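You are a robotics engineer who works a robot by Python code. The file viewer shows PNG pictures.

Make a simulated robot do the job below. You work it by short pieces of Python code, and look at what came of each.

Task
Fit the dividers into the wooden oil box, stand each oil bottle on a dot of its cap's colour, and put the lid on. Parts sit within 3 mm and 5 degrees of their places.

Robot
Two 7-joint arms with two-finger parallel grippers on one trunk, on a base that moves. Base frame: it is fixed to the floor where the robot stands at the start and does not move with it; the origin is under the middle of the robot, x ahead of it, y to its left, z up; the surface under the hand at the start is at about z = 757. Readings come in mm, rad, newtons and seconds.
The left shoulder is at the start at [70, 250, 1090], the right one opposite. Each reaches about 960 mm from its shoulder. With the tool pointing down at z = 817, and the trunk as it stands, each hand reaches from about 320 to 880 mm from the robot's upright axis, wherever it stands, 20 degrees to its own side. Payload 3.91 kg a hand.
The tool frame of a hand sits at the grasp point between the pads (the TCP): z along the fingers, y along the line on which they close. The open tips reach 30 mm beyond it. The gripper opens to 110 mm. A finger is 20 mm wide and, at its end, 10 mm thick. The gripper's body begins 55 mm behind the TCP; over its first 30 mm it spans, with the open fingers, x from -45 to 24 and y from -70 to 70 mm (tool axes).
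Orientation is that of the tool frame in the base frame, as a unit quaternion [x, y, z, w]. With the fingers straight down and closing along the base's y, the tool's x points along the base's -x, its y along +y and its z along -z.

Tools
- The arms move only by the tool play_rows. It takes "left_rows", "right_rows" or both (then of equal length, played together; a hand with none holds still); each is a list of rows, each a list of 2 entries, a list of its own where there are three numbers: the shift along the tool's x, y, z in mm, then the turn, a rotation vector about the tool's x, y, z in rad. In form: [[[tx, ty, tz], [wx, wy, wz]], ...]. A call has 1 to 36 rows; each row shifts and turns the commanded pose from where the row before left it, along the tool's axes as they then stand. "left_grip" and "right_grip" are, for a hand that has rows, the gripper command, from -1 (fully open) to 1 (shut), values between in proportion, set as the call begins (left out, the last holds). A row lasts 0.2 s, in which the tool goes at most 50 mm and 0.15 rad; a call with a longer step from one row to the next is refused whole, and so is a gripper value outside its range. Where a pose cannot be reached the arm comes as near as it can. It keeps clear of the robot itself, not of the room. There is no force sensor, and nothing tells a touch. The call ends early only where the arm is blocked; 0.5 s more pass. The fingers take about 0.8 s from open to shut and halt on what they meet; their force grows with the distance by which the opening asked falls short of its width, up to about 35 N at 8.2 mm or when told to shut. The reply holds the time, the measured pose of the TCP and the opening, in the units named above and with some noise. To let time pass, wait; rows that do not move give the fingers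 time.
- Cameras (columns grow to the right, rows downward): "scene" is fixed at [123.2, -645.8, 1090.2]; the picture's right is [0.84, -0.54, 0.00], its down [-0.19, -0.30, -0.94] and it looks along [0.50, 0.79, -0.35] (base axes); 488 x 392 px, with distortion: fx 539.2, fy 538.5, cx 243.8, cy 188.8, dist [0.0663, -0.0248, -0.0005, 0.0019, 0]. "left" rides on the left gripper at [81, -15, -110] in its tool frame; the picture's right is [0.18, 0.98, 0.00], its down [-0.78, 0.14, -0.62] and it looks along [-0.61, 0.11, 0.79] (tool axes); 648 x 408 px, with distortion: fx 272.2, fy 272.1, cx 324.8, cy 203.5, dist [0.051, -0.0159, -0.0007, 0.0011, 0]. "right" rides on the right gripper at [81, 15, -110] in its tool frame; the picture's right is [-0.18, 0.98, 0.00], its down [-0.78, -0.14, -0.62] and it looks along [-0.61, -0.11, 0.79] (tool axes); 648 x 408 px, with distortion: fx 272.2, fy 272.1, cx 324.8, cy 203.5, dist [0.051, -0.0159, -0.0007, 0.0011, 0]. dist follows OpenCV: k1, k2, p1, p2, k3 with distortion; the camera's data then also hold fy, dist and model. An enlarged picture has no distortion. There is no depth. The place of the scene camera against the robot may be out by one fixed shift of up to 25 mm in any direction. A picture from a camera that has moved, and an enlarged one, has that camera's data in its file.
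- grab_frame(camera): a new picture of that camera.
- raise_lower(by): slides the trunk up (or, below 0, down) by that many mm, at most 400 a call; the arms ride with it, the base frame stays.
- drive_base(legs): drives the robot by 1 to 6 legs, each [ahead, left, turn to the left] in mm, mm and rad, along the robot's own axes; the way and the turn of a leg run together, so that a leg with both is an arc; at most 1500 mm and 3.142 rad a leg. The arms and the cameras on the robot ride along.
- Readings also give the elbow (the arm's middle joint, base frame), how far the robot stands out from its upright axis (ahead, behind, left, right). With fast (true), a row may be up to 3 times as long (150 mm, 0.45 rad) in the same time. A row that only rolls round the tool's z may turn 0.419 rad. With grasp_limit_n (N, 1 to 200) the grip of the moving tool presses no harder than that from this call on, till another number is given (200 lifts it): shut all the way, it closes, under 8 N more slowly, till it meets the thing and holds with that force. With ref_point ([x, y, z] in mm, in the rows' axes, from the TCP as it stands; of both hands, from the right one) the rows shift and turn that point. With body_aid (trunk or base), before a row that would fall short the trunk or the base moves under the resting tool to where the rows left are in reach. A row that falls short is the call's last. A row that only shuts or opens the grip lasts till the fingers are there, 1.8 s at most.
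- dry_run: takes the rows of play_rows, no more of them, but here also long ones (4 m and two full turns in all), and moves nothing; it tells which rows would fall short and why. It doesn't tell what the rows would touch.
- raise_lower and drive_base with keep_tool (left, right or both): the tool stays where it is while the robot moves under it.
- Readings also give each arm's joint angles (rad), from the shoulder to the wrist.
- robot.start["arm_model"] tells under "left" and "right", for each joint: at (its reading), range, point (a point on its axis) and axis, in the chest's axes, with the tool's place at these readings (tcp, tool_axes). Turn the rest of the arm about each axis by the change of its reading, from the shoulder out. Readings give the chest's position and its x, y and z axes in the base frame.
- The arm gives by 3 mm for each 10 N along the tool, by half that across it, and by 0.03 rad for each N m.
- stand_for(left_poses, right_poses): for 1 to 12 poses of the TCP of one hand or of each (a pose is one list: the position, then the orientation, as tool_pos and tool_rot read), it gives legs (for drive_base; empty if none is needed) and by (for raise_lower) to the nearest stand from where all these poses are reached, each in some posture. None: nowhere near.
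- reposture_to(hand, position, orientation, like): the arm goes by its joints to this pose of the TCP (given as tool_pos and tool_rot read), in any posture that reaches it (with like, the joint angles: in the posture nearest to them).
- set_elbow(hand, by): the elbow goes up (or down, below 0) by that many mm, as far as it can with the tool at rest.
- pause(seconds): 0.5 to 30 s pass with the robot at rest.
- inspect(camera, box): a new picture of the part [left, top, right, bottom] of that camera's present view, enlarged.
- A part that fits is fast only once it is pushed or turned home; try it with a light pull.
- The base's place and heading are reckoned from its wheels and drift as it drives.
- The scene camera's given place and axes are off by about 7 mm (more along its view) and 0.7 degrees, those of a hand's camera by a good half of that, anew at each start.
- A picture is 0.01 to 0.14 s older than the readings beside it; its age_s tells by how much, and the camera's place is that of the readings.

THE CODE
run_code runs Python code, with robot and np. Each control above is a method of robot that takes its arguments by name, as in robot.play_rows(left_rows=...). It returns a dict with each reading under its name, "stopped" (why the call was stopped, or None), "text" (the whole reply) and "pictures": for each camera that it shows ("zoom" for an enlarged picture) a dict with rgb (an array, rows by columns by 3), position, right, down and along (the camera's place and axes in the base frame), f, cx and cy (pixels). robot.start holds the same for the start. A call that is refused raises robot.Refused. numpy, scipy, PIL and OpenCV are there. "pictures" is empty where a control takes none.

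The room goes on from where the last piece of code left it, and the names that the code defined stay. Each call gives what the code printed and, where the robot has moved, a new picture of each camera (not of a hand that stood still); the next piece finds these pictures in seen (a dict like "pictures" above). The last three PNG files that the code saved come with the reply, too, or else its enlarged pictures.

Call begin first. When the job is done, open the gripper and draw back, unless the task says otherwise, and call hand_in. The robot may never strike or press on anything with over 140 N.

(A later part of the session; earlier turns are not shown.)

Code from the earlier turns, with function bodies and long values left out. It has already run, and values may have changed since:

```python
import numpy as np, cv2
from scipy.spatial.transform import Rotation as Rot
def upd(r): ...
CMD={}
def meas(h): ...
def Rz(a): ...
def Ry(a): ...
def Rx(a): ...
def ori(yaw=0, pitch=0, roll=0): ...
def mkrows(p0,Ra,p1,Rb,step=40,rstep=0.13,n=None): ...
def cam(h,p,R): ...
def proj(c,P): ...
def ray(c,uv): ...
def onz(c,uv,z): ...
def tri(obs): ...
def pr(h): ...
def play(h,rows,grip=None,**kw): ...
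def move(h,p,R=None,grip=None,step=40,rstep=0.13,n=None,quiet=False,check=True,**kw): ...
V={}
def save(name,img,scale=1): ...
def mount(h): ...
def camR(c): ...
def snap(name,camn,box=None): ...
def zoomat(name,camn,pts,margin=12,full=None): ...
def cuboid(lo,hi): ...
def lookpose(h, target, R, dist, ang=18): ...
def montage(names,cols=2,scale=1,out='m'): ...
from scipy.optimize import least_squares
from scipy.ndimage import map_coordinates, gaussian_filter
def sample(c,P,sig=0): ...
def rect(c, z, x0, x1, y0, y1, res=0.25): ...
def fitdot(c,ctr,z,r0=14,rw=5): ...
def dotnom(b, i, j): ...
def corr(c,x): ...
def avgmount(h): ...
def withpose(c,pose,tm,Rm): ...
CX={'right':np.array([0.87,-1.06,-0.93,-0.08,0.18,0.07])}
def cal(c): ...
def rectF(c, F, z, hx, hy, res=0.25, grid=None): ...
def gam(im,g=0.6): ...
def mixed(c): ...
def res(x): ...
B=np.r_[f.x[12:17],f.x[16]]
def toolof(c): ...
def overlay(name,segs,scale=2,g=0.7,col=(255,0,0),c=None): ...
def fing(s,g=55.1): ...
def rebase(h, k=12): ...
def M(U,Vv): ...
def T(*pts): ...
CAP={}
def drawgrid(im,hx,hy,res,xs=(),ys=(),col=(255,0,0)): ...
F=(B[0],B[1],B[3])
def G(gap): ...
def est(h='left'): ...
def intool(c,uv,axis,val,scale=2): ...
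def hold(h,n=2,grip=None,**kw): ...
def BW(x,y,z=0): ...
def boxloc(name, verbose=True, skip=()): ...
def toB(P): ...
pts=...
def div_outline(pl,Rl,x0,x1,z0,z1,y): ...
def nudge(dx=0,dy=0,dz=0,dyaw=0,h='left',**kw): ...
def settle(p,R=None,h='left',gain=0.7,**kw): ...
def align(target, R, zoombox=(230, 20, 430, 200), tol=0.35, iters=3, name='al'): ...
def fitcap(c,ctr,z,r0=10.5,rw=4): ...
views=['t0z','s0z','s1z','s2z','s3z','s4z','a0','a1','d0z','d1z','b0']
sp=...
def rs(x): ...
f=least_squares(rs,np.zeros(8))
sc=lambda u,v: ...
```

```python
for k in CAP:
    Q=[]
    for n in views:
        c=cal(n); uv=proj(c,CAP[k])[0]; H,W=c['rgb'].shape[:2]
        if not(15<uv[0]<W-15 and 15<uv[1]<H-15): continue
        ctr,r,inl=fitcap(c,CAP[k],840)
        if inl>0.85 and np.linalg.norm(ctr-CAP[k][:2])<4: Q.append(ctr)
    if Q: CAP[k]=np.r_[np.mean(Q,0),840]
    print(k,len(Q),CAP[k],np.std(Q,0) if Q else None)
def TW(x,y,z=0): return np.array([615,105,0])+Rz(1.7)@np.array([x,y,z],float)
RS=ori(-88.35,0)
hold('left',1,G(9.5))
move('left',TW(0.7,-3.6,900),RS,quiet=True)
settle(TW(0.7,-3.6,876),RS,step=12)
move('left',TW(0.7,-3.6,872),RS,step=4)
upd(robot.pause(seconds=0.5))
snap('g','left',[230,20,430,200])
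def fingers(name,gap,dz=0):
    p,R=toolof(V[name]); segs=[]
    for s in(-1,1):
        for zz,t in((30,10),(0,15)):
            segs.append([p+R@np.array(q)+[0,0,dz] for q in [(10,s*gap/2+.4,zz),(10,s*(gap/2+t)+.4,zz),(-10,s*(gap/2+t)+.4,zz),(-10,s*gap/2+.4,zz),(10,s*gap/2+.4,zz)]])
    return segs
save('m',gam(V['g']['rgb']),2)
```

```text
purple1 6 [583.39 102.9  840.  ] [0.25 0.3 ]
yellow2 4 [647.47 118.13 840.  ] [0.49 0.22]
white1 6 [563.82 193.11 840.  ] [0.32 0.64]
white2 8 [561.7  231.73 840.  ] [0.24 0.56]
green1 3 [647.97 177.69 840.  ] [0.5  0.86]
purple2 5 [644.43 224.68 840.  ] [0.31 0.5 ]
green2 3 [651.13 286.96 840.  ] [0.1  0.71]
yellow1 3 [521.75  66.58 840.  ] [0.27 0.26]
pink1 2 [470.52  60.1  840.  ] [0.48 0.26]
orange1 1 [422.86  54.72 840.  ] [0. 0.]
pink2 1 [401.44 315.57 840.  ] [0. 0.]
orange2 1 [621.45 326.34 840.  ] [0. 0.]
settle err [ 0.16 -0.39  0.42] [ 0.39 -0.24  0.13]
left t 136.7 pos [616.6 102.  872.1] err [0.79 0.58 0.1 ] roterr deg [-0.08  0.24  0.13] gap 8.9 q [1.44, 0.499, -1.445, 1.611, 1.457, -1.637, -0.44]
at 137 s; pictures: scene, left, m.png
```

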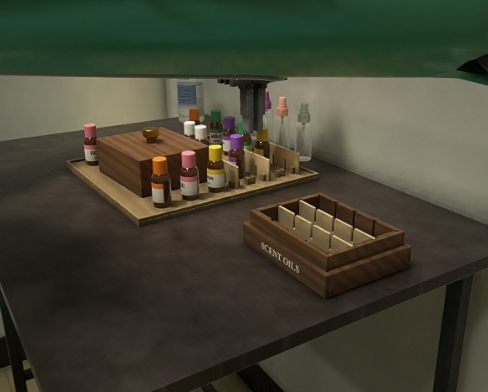

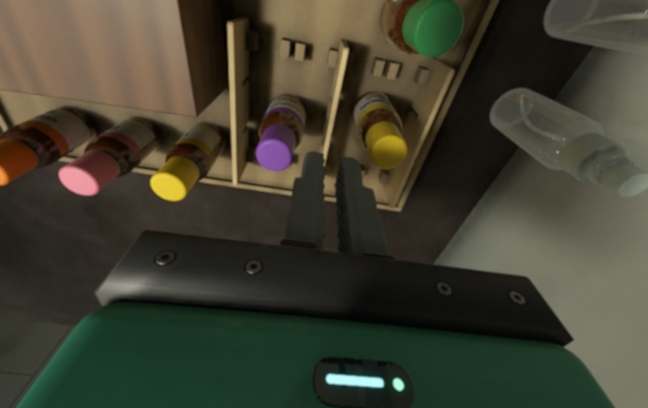

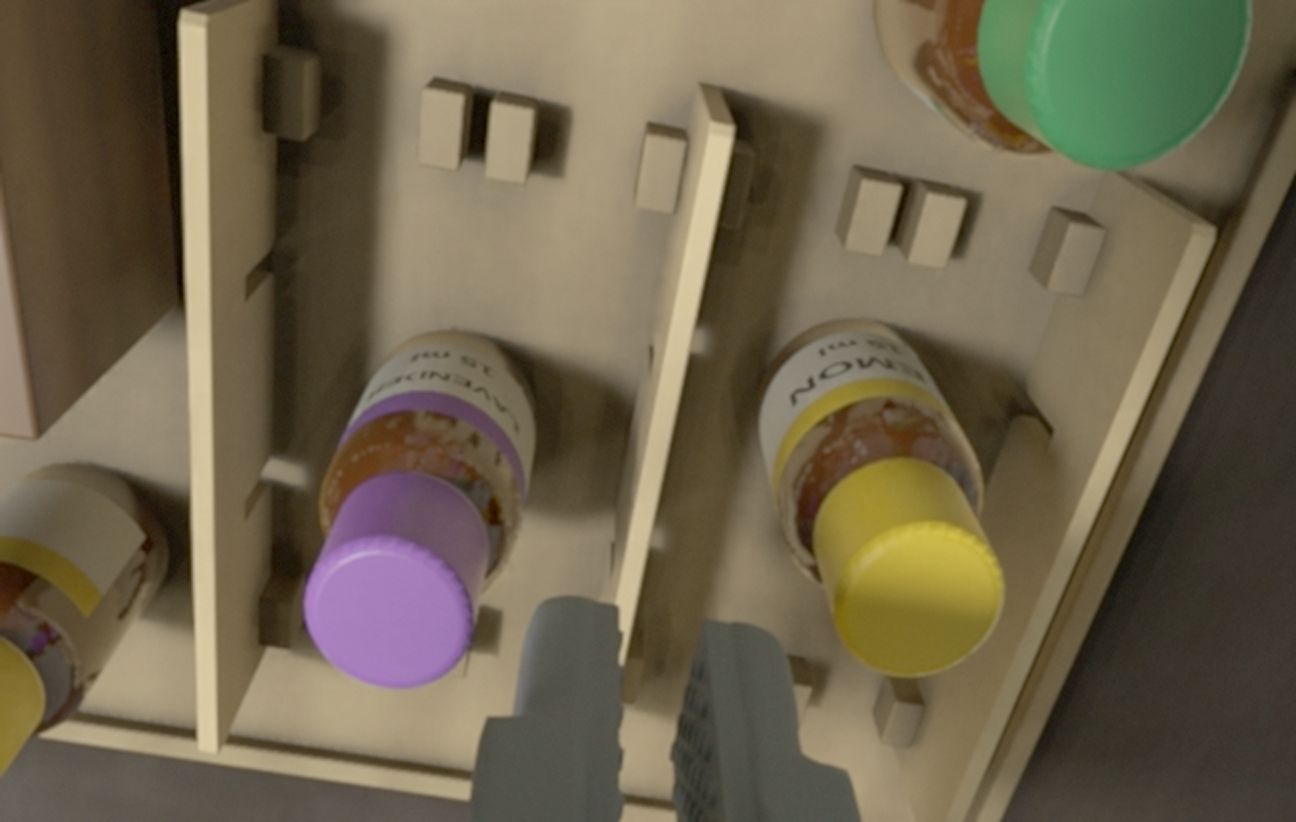

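```python
p,R=toolof(V['g']); print(p)
print('S2',intool('g',[(711,121),(735,125),(619,590),(638,594)],2,p[2]-802))
print('S1',intool('g',[(180,10),(205,14),(198,750),(217,752)],2,p[2]-802))
print('S3',intool('g',[(1197,225),(1216,228)],2,p[2]-802))
print('lid',intool('g',[(36,437)],2,p[2]-829))
def capintool(name,k,guess=None):
    c=cal(name); p,R=toolof(V[name]); ctr,r,inl=fitcap(c,CAP[k] if guess is None else guess,840)
    return R.T@(np.r_[ctr,840]-p),r,inl
for k in('purple1','yellow2'): print(k,capintool('g',k))
```

```text
[616.59 101.84 872.68]
S2 [[56.41 -1.49 70.68]
 [56.51  1.57 70.68]
 [-9.   -1.72 70.68]
 [-9.16  1.32 70.68]]
S1 [[ 56.7  -66.39  70.68]
 [ 56.81 -63.47  70.68]
 [-51.02 -67.21  70.68]
 [-50.88 -64.03  70.68]]
S3 [[55.85 63.69 70.68]
 [55.94 66.31 70.68]]
lid [[ 12.15 -77.93  43.68]]
purple1 (array([  1.26, -32.59,  32.76]), np.float64(10.491021464069103), np.float64(0.94))
yellow2 (array([14.9 , 31.63, 32.59]), np.float64(10.464181345202274), np.float64(0.7))
at 137 s; pictures: none, as the robot has not moved
```

```python
def tmove(dx,dy,dz,**kw):
    p,R=CMD['left']; return move('left',p+R@np.array([dx,dy,dz],float),R,**kw)
tmove(0,-0.2,30,step=6)
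snap('g2','left',[230,20,430,200]); print(capintool('g2','purple1'))
tmove(0,0,22,step=4)
hold('left',1,1.0); hold('left',2); pr('left'); pg=est()[0]; print(pg)
snap('g3','left',[230,20,430,200])
tmove(0,0,-16,step=4,quiet=True)
tmove(0,0,-85,step=15)
snap('g4','left',[230,20,430,200])
save('m',gam(np.hstack([V['g2']['rgb'],V['g3']['rgb']]))); save('m2',gam(V['g4']['rgb']),2)
```

```text
left t 138.6 pos [615.3 102.5 841.8] err [-0.31  1.08 -0.2 ] roterr deg [-0.08  0.24  0.13] gap 8.9 q [1.396, 0.497, -1.463, 1.604, 1.419, -1.599, -0.445]
(array([  1.47, -32.37,   2.15]), np.float64(10.453038974633328), np.float64(0.62))
left t 140.1 pos [615.1 103.4 818.7] err [-0.51  1.98 -1.3 ] roterr deg [-0.08  0.24  0.13] gap 8.9 q [1.365, 0.496, -1.475, 1.597, 1.389, -1.571, -0.449]
left t 141.2 pos [615.  103.3 819. ] err [-0.61  1.88 -1.  ] roterr deg [-0.16 -0.16  0.05] gap 2.1 q [1.365, 0.499, -1.475, 1.602, 1.386, -1.567, -0.447]
[615.17 102.66 819.7 ]
left t 144.0 pos [614.9 102.  921.4] err [-0.71  0.58  0.4 ] roterr deg [-0.08 -0.08  0.05] gap 2.1 q [1.496, 0.497, -1.398, 1.62, 1.508, -1.705, -0.428]
at 144 s; pictures: scene, left, m.png, m2.png
```

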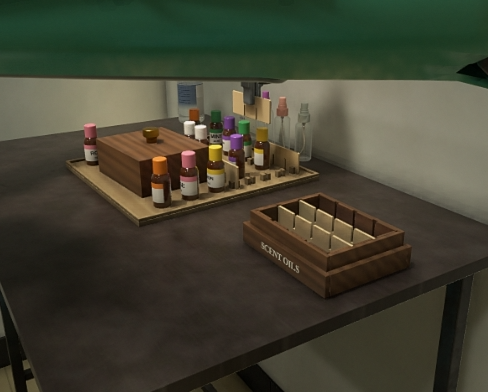

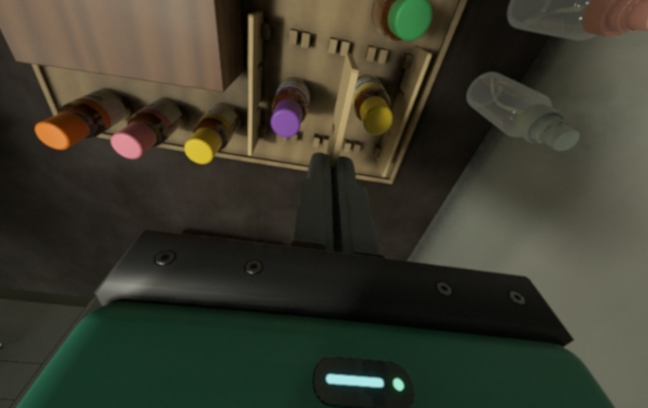

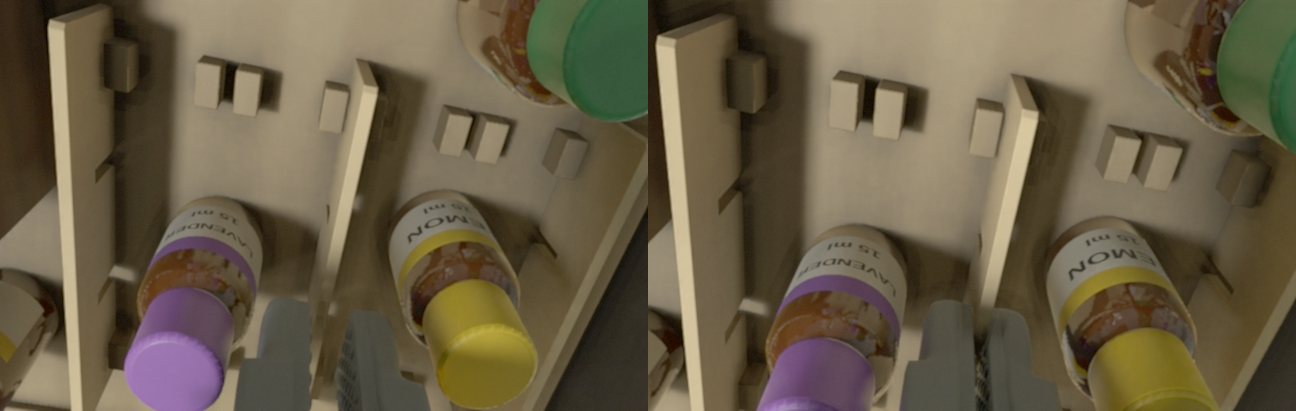

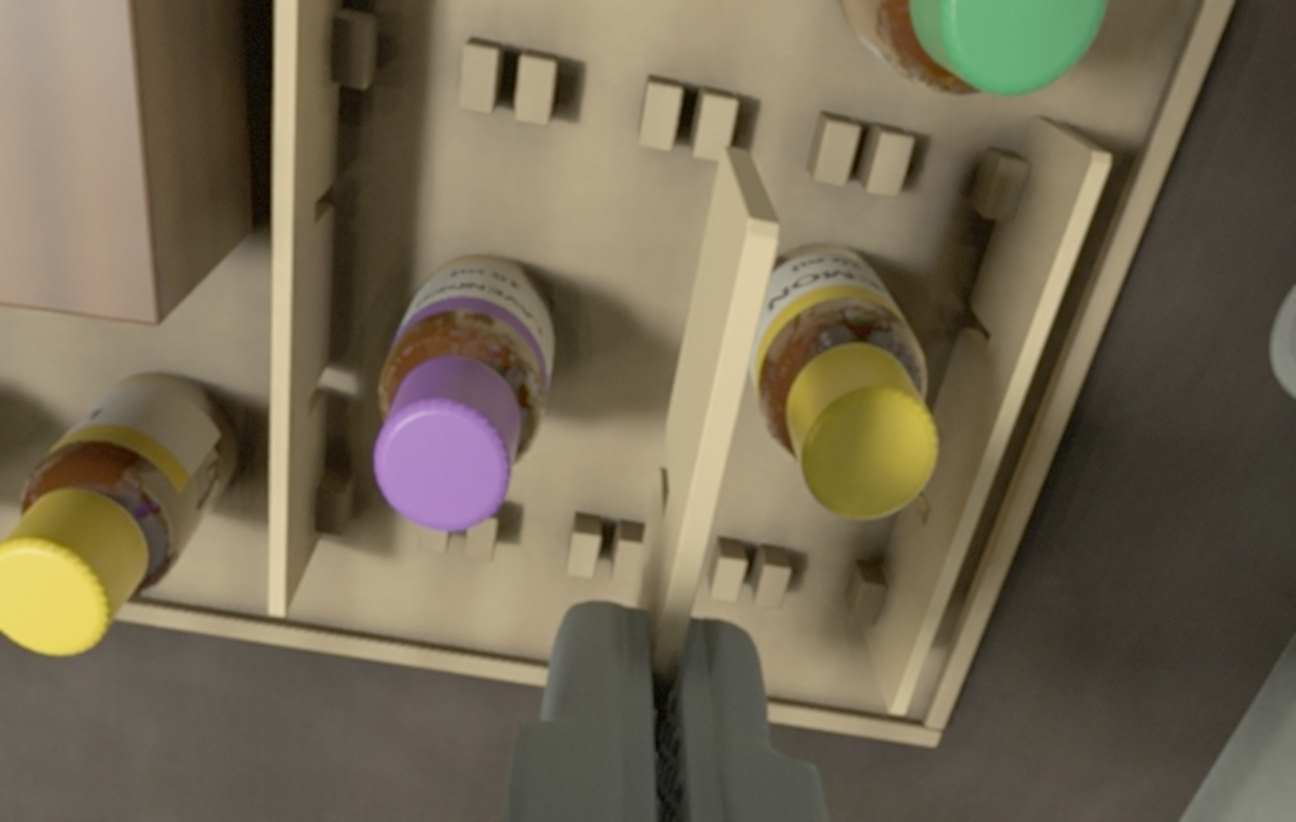

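```python
q=intool('g4',[(749,219),(779,223)],2,17.5+1.2); q2=intool('g4',[(726,146),(748,150)],2,53.3); print(q,q2)
xe=(q[:,0].mean()+q2[:,0].mean())/2; ye=q[:,1].mean(); print(xe,ye)
RB=ori(B[3],0)
def toshort(ty,xe):
    tx=xe-53.55
    move('left',[570,0,935],ori(-45,0),quiet=True)
    move('left',BW(tx,ty,900),RB,quiet=True)
    move('left',BW(tx,ty,866),step=12)
    pl,Rl=align((tx,ty),RB,zoombox=(210,20,450,200))
    nudge(0,0,860-pl[2],step=3)
    pl,Rl=align((tx,ty),RB,iters=2,zoombox=(210,20,450,200))
    snap('e','left',[290,15,410,125]); snap('s','scene',[245,165,385,270])
    save('m',gam(V['e']['rgb']),2); save('m2',gam(V['s']['rgb']),2.2)
toshort(35.2-0.5,xe)
```

```text
[[56.04 -0.7  18.7 ]
 [56.19  2.12 18.7 ]] [[56.54 -0.74 53.3 ]
 [56.58  1.83 53.3 ]]
56.33807358454798 0.7095943897266803
left t 148.2 pos [ 530.9 -152.1  867. ] err [-0.39  1.63  1.  ] roterr deg [ 0.12  0.11 -0.32] gap 2.1 q [1.412, -0.04, -1.468, 1.426, 1.395, -1.653, 1.429]
dots 3 corr [ 0.81 -0.27 -0.17] rms 0.06744083206428184 tool in box [  3.68  35.67 867.03]
  align err [-0.9  -0.97] [-0.15 -0.12  0.32]
dots 3 corr [-0.43 -0.55 -0.12] rms 0.04925108265173929 tool in box [  2.96  34.6  866.59]
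  align err [-0.17  0.1 ] [ 0.12  0.32 -0.21]
left t 150.5 pos [ 529.5 -153.8  860.7] err [-0.88  0.88  1.29] roterr deg [-0.12 -0.34  0.11] gap 2.1 q [1.401, -0.042, -1.473, 1.431, 1.381, -1.644, 1.443]
dots 2 corr [ 0.68 -0.5  -0.  ] rms 0.04678103690300129 tool in box [  1.97  34.18 860.31]
  align err [0.82 0.52] [ 0.01  0.29 -0.26]
dots 2 corr [ 0.28 -0.52 -0.01] rms 0.010541642808939277 tool in box [  3.    34.73 860.79]
  align err [-0.21 -0.03] [ 0.07  0.31 -0.29]
at 152 s; pictures: scene, left, m.png, m2.png
```

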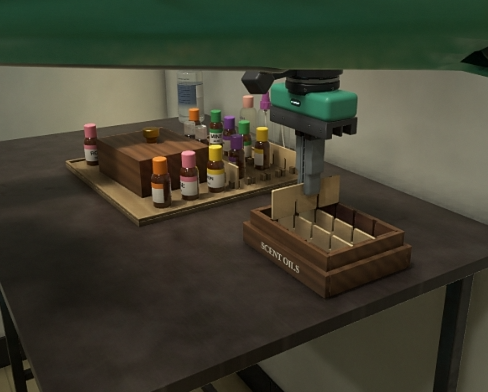

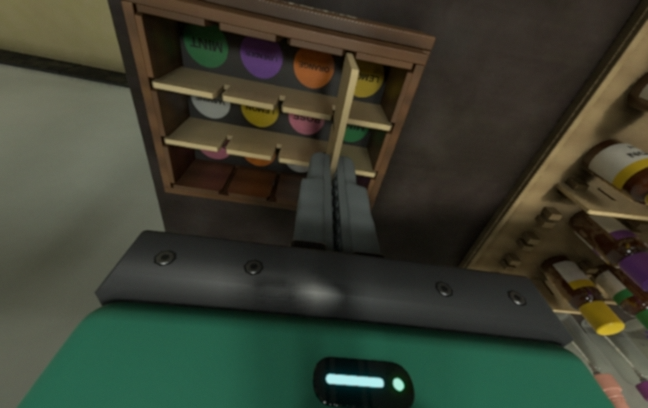

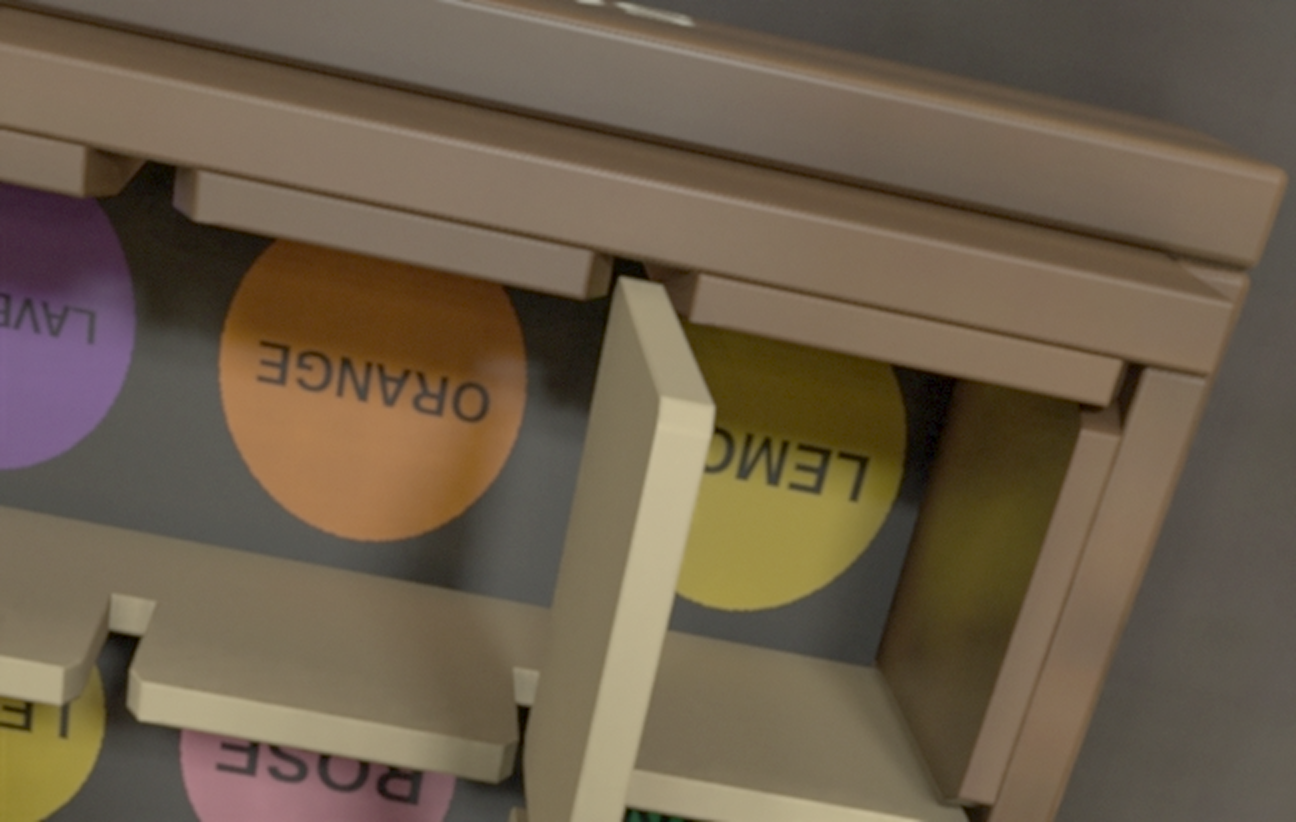

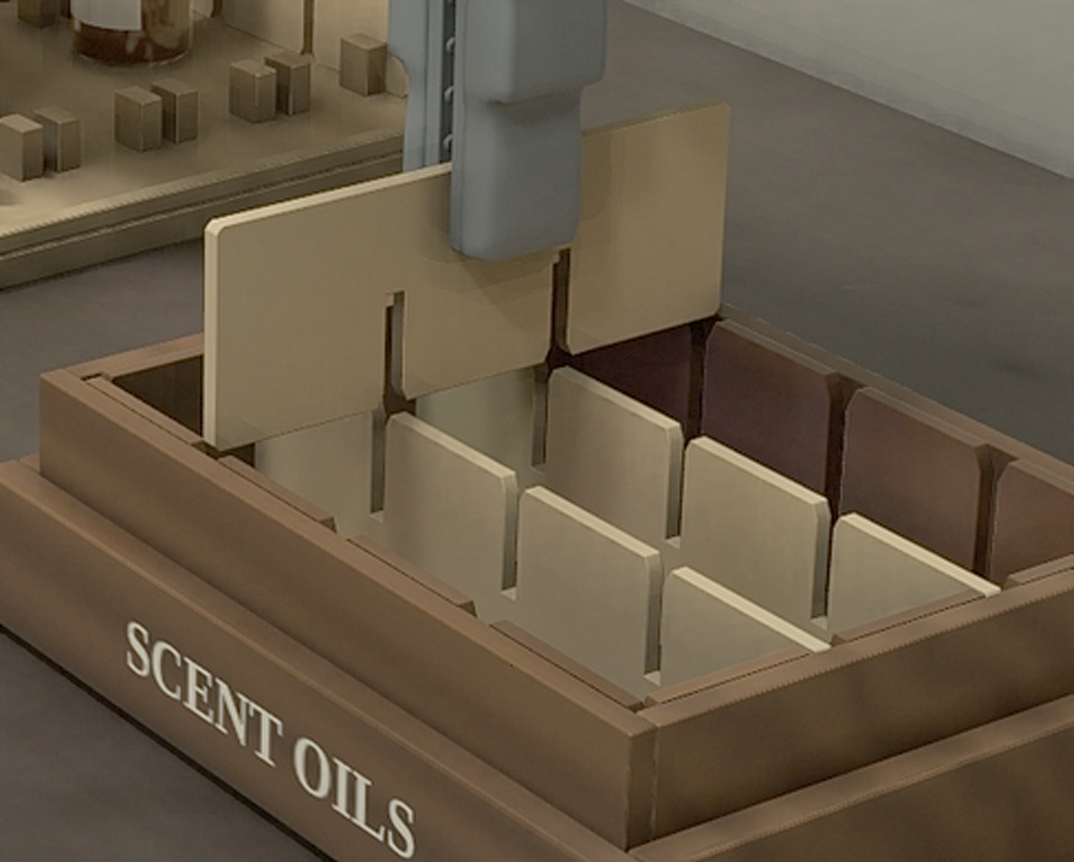

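```python
def stepdown(dz,step=2,lim=2.5):
    z0=CMD['left'][0][2]
    nudge(0,0,-dz,step=step,quiet=True); p,R=est(); e=p-CMD['left'][0]
    print('z',round(p[2],1),'err',e,'tilt',np.degrees(Rot.from_matrix(R@CMD['left'][1].T).as_rotvec()))
    return e
nudge(-0.2,0,0,-0.15,quiet=True)
for d in (6,6): stepdown(d)
snap('e','left',[290,15,410,125]); snap('s','scene',[245,165,385,270])
save('m',gam(V['e']['rgb']),1.3); save('m2',gam(V['s']['rgb']),2.2)
```

```text
z 854.9 err [-0.17  0.75  1.45] tilt [ 0.13 -0.28  0.03]
z 848.2 err [0.77 0.25 0.82] tilt [ 0.04 -0.17 -0.07]
at 154 s; pictures: scene, left, m.png, m2.png
```

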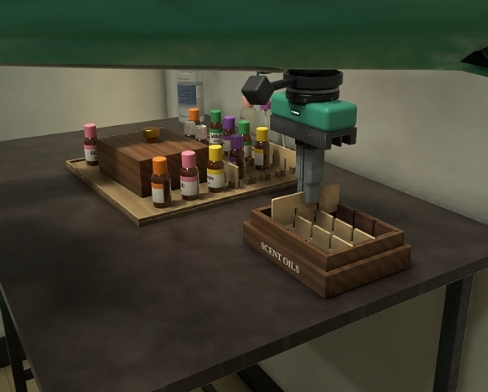

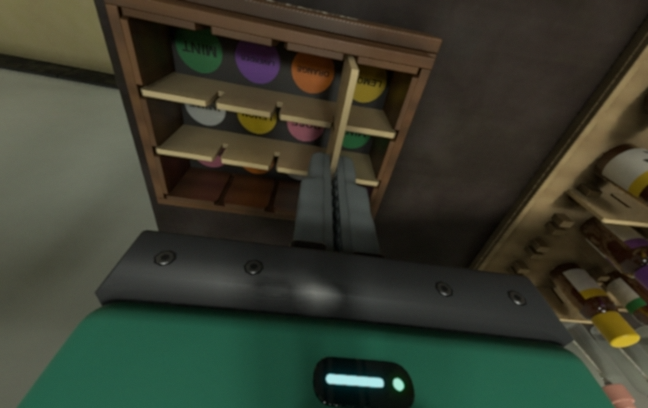

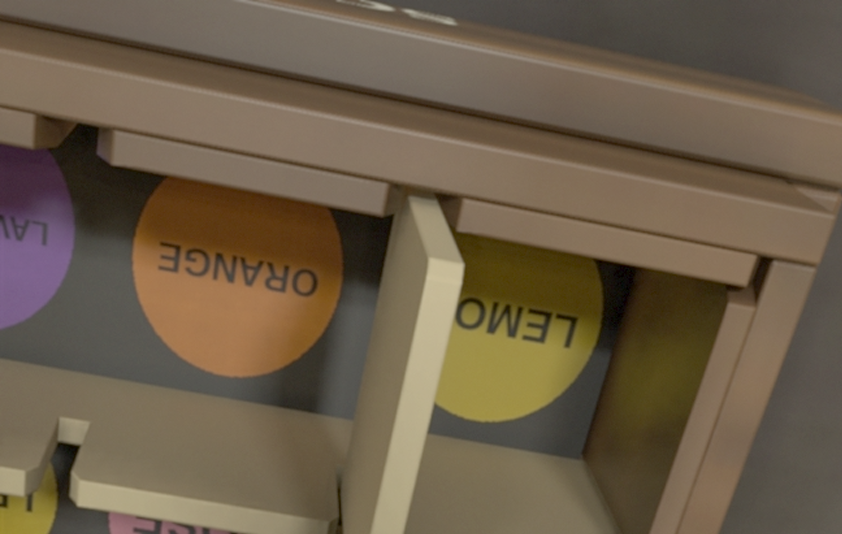

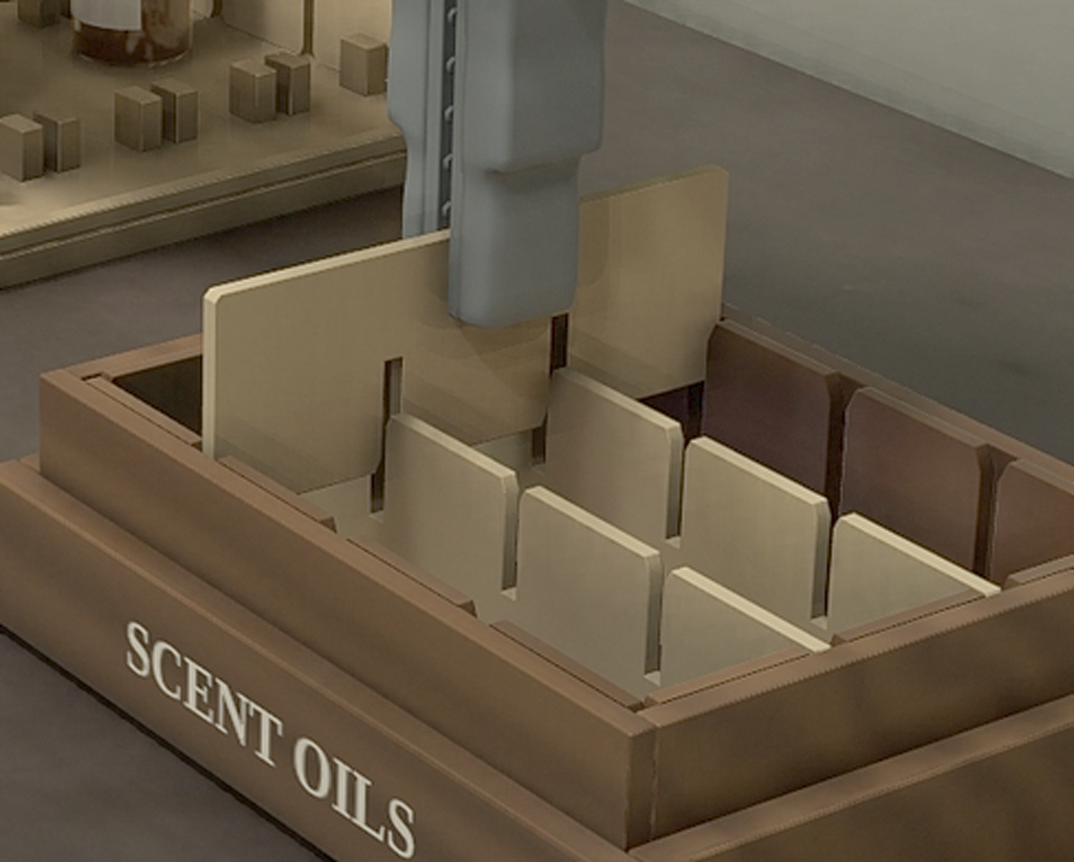

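```python
for d in (6,4,4,6,5,3):
    e=stepdown(d)
    if e[2]>3: print('lag'); break
snap('e','left',[290,15,410,125]); snap('s','scene',[245,165,385,270])
save('m',gam(V['e']['rgb']),1.3); save('m2',gam(V['s']['rgb']),2.2)
```

```text
z 841.9 err [0.84 1.35 0.47] tilt [-0.01 -0.18 -0.1 ]
z 838.4 err [-0.43  0.86  0.95] tilt [ 0.06 -0.22 -0.09]
z 835.2 err [1.12 0.6  1.83] tilt [ 0.04 -0.25 -0.11]
z 828.7 err [1.01 0.97 1.29] tilt [ 0.07 -0.25 -0.07]
z 823.1 err [0.17 0.27 0.68] tilt [ 0.01 -0.18  0.03]
z 820.5 err [0.   0.65 1.12] tilt [ 0.01 -0.24 -0.07]
at 159 s; pictures: scene, left, m.png, m2.png
```

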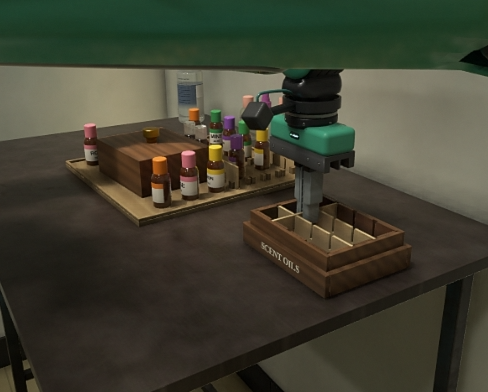

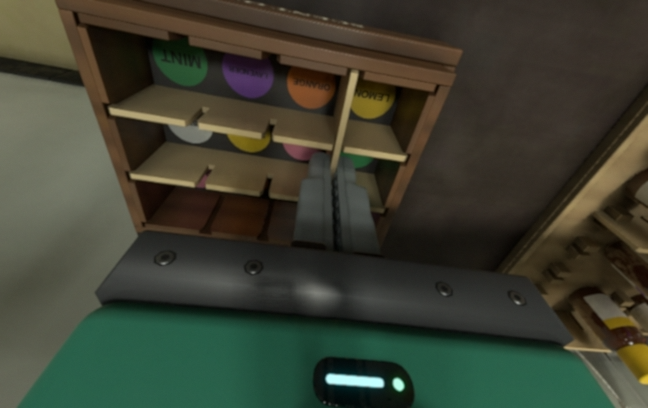

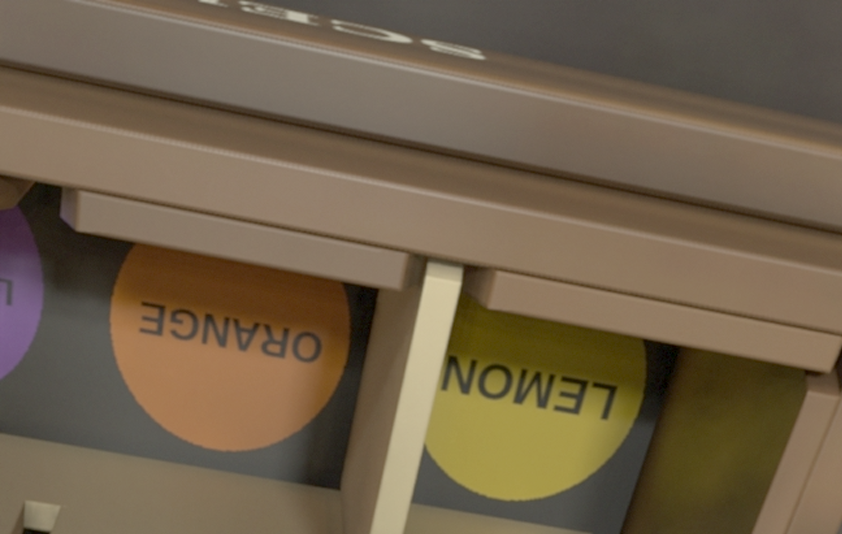

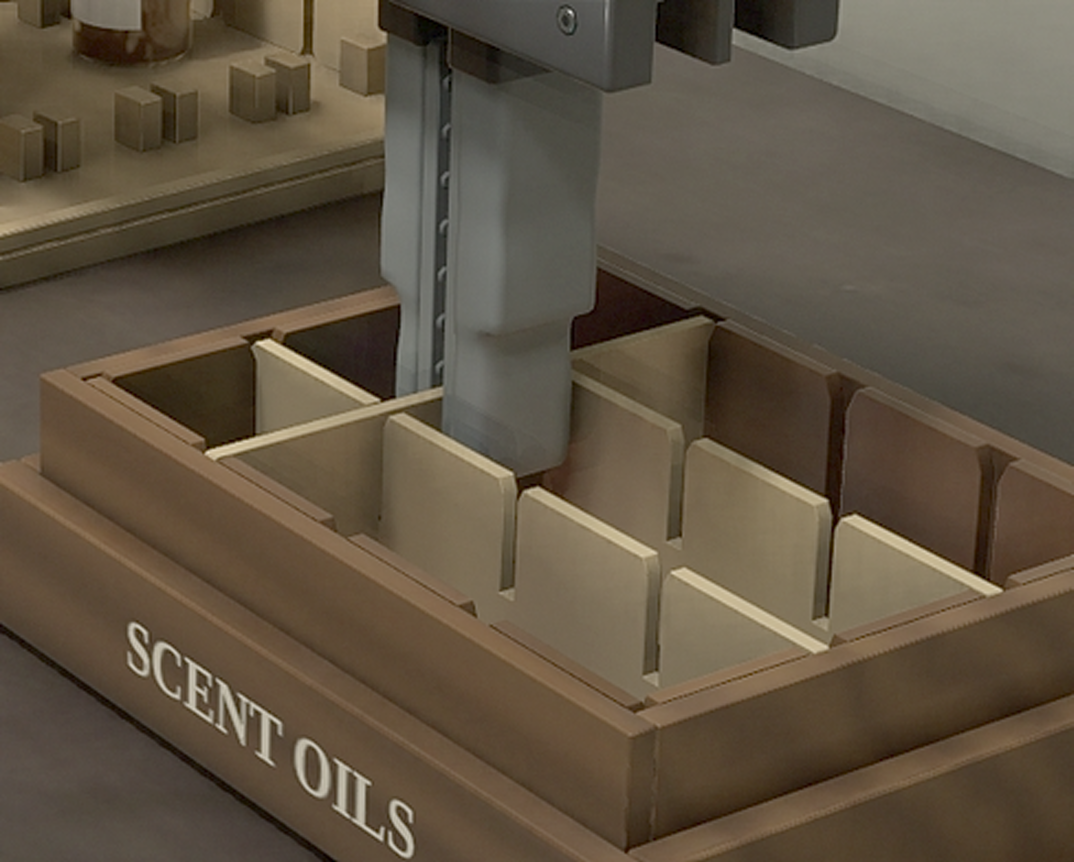

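```python
stepdown(1.8)
hold('left',3,G(9.5)); nudge(0,0,25,step=6,quiet=True)
snap('s','scene',[245,165,385,270]); save('m2',gam(V['s']['rgb']),1.6)
nudge(0,0,85,quiet=True)
move('left',[600,0,935],ori(-45,0),quiet=True)
move('left',TW(65.8,-3.0,905),RS,quiet=True)
settle(TW(65.8,-3.0,876),RS,step=12)
move('left',TW(65.8,-3.0,872),RS,step=4)
upd(robot.pause(seconds=0.5))
snap('g','left',[230,20,430,200]); print(capintool('g','yellow2'))
save('m',gam(V['g']['rgb']),2)
```

```text
z 820.7 err [-0.13  0.25  3.08] tilt [ 0.08 -0.09 -0.09]
settle err [ 1.27  0.17 -1.41] [-0.07  0.08  0.27]
left t 168.8 pos [679.8 104.4 871.4] err [-1.06  0.45 -0.6 ] roterr deg [-0.    0.16 -0.19] gap 9.6 q [1.447, 0.414, -1.435, 1.361, 1.443, -1.628, -0.611]
(array([ 13.96, -32.66,  32.22]), np.float64(10.06546265395274), np.float64(0.98))
at 169 s; pictures: scene, left, m2.png, m.png
```

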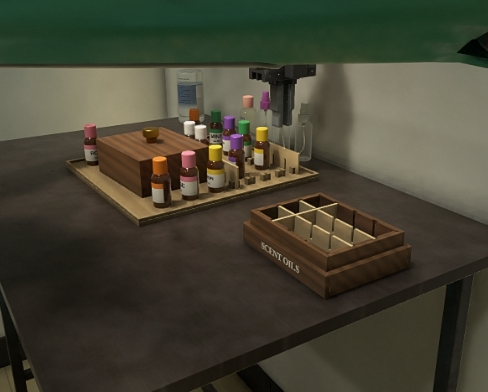

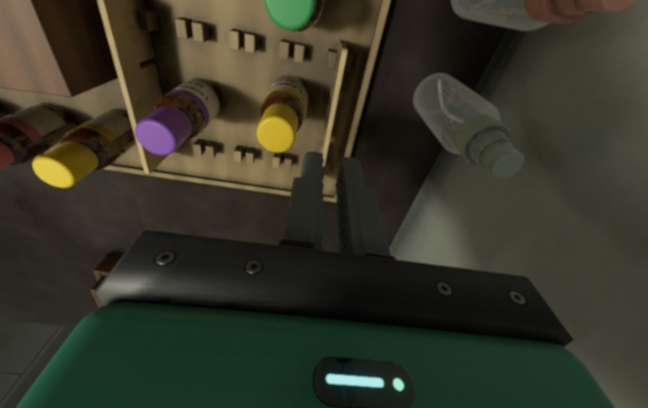

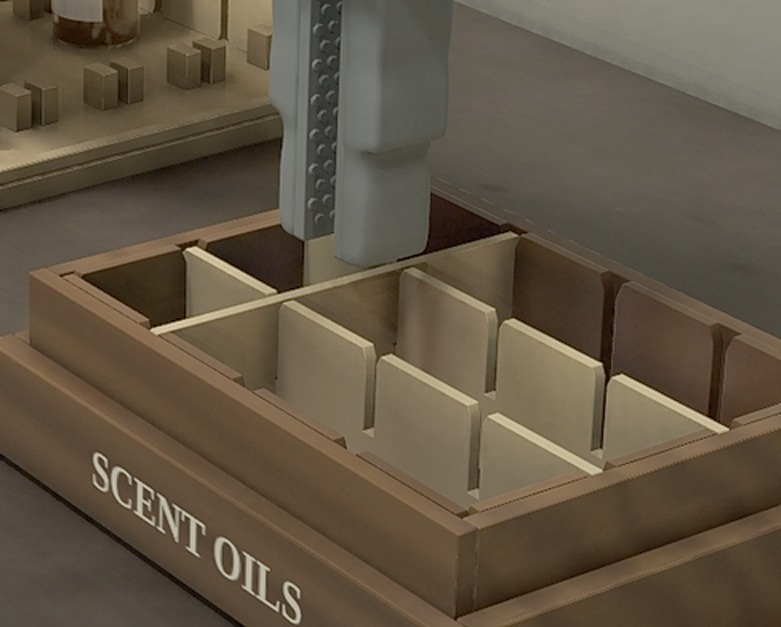

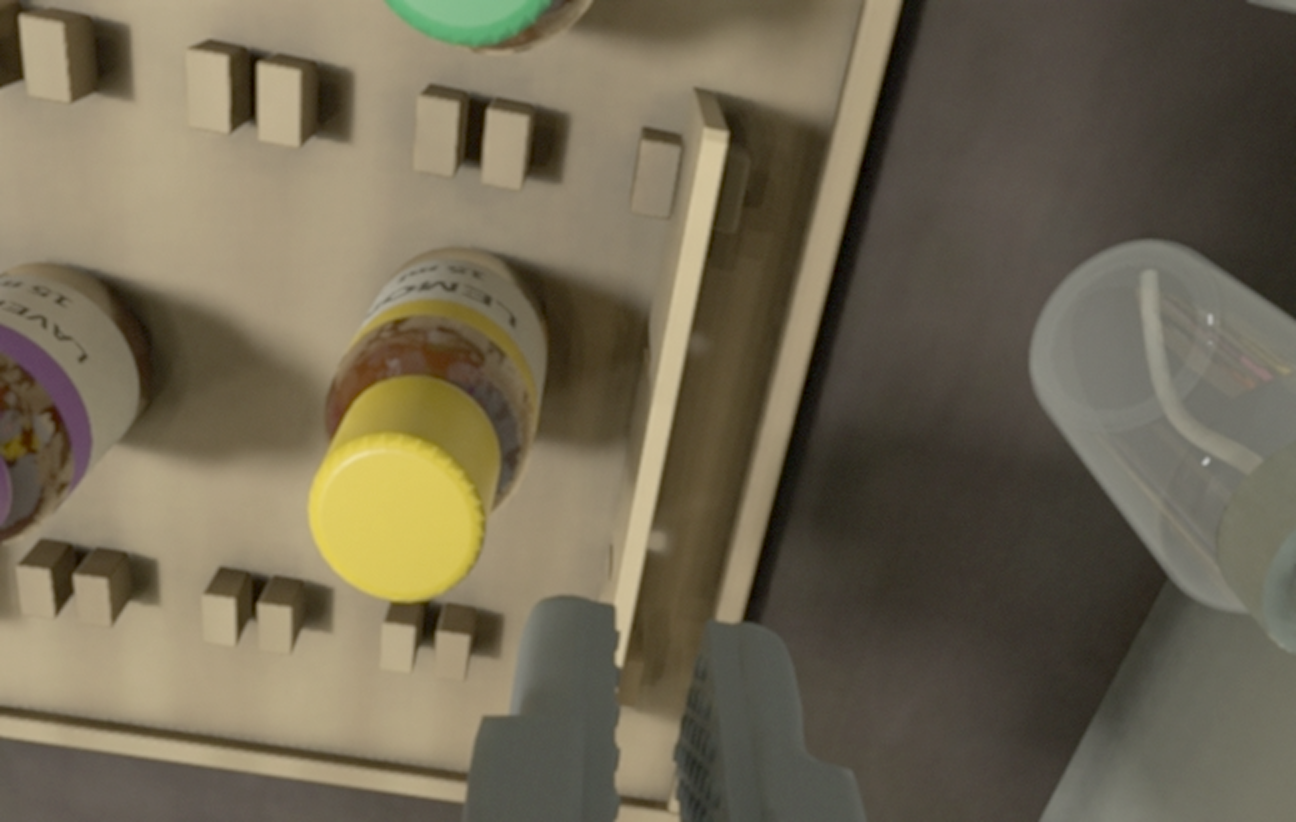

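```python
p,R=toolof(V['g']); print(intool('g',[(704,125),(728,129),(616,590),(635,594)],2,p[2]-802))
tmove(-1,-0.7,30,step=6)
snap('g2','left',[230,20,430,200]); print(capintool('g2','yellow2'))
tmove(0,0,22,step=4)
hold('left',1,1.0); hold('left',2); pr('left'); pg=est()[0]; print(pg)
snap('g3','left',[230,20,430,200])
tmove(0,0,-16,step=4,quiet=True)
tmove(0,0,-85,step=15)
snap('g4','left',[230,20,430,200])
save('m',gam(np.hstack([V['g2']['rgb'],V['g3']['rgb']]))); save('m2',gam(V['g4']['rgb']),2)
```

```text
[[55.9  -2.3  70.11]
 [56.    0.75 70.11]
 [-8.8  -2.23 70.11]
 [-8.96  0.81 70.11]]
left t 170.8 pos [680.4 101.7 840.6] err [ 0.21 -1.23 -1.4 ] roterr deg [-0.    0.16 -0.19] gap 9.6 q [1.405, 0.407, -1.447, 1.351, 1.412, -1.59, -0.614]
(array([ 16.66, -32.08,   1.29]), np.float64(10.237838318012367), np.float64(0.94))
left t 172.3 pos [680.5 104.8 820.9] err [0.31 1.87 0.9 ] roterr deg [-0.    0.16 -0.19] gap 9.6 q [1.375, 0.403, -1.456, 1.34, 1.389, -1.564, -0.62]
left t 173.4 pos [680.  104.5 821.1] err [-0.19  1.57  1.1 ] roterr deg [-0.4  -0.09 -0.35] gap 1.7 q [1.374, 0.407, -1.456, 1.346, 1.388, -1.559, -0.618]
[680.37 103.66 820.77]
left t 176.3 pos [680.  104.3 922.8] err [-0.19  1.37  1.8 ] roterr deg [-0.32 -0.17 -0.35] gap 1.7 q [1.515, 0.412, -1.4, 1.367, 1.487, -1.696, -0.6]
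at 176 s; pictures: scene, left, m.png, m2.png
```

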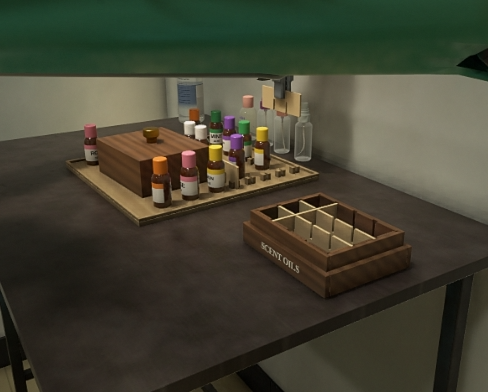

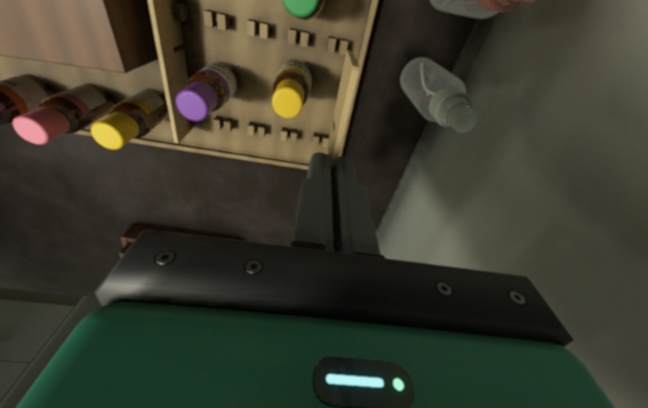

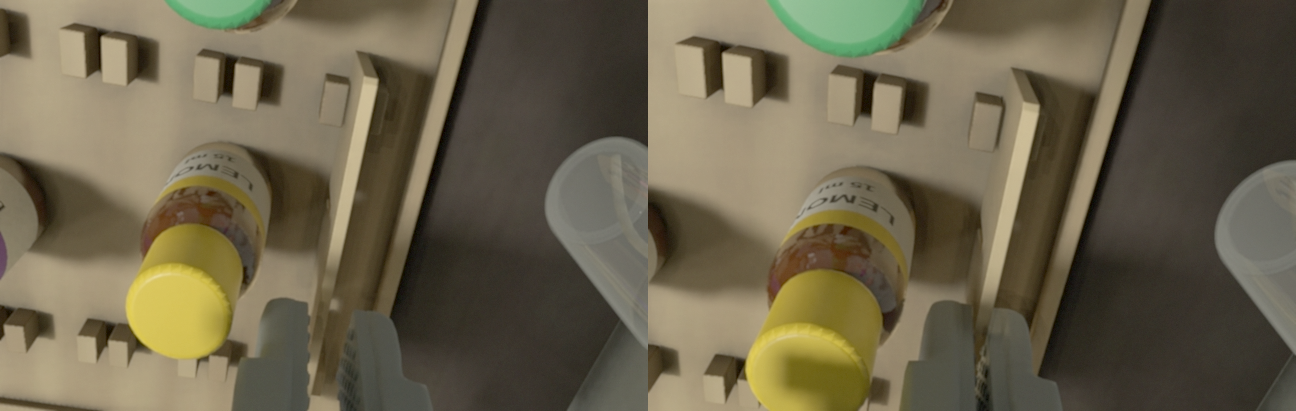

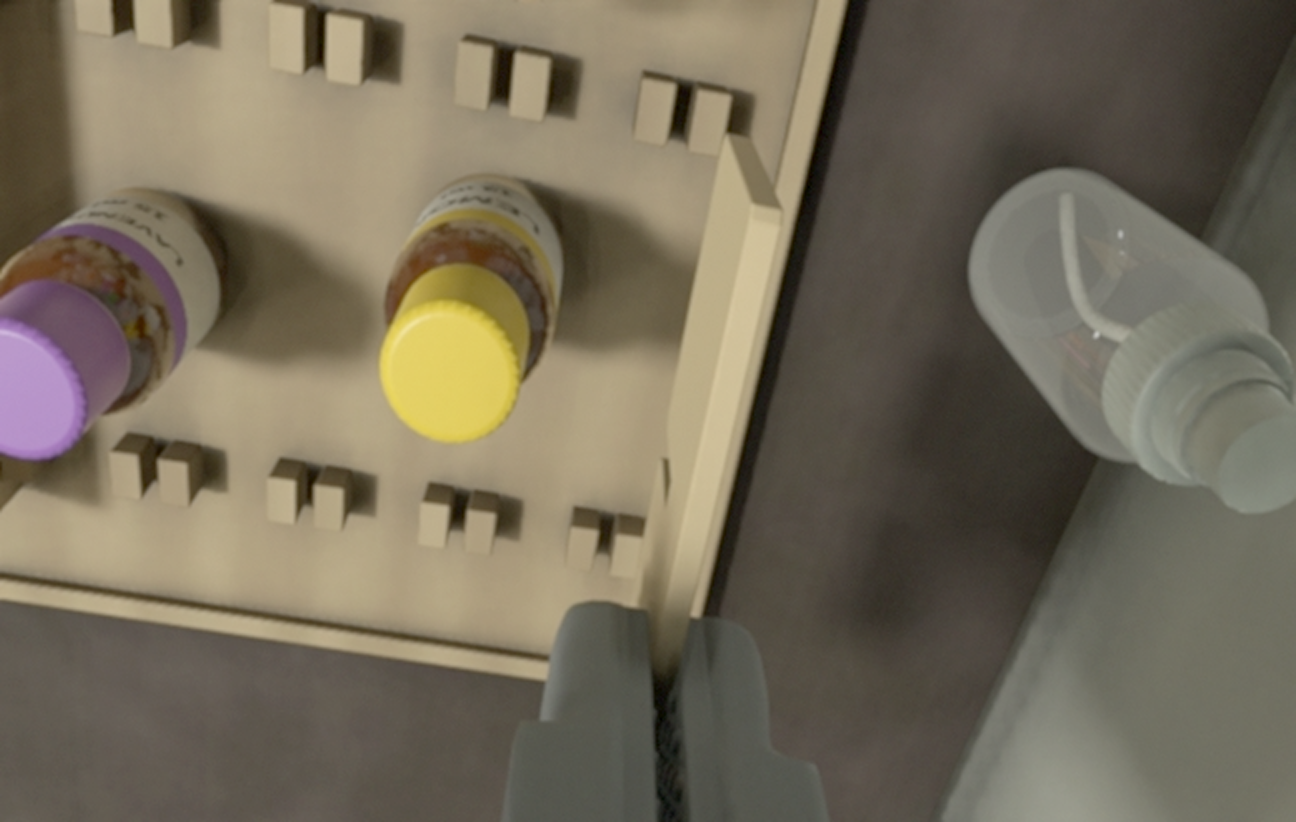

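```python
q=intool('g4',[(751,204),(781,208)],2,18.3+1.2); q2=intool('g4',[(726,134),(749,138)],2,54.1); print(q,q2)
xe=(q[:,0].mean()+q2[:,0].mean())/2; print(xe)
toshort(0-0.5,xe)
```

```text
[[57.16 -0.72 19.5 ]
 [57.32  2.11 19.5 ]] [[57.61 -0.93 54.1 ]
 [57.68  1.75 54.1 ]]
57.44325519171737
left t 180.6 pos [ 530.4 -188.8  867.9] err [-1.35  0.14  1.9 ] roterr deg [-0.   -0.11 -0.43] gap 1.7 q [1.421, -0.131, -1.471, 1.332, 1.389, -1.646, 1.422]
dots 2 corr [-0.56 -0.35 -0.03] rms 0.03476511378830765 tool in box [  2.07  -0.26 867.5 ]
  align err [ 1.82 -0.24] [0.   0.17 0.44]
dots 2 corr [-0.2  -0.6  -0.02] rms 0.06099081262238638 tool in box [  4.57  -0.19 867.72]
  align err [-0.68 -0.31] [-0.03  0.14 -0.12]
dots 2 corr [-0.27 -0.59 -0.03] rms 0.06384306214591777 tool in box [  3.91  -0.03 867.54]
  align err [-0.01 -0.47] [-0.03  0.12 -0.15]
left t 184.0 pos [ 531.4 -188.9  859.3] err [-1.48  0.62  0.84] roterr deg [ 0.11 -0.12 -0.21] gap 1.7 q [1.408, -0.133, -1.477, 1.321, 1.381, -1.639, 1.424]
dots 2 corr [-0.39  0.07 -0.03] rms 0.02976221280779738 tool in box [  3.4   -0.77 859.35]
  align err [0.49 0.27] [-0.07  0.12 -0.13]
dots 2 corr [ 0.75  0.86 -0.02] rms 0.023597612165643746 tool in box [  4.25  -0.41 859.09]
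  align err [-0.36 -0.09] [-0.09  0.07 -0.08]
at 185 s; pictures: scene, left, m.png, m2.png
```

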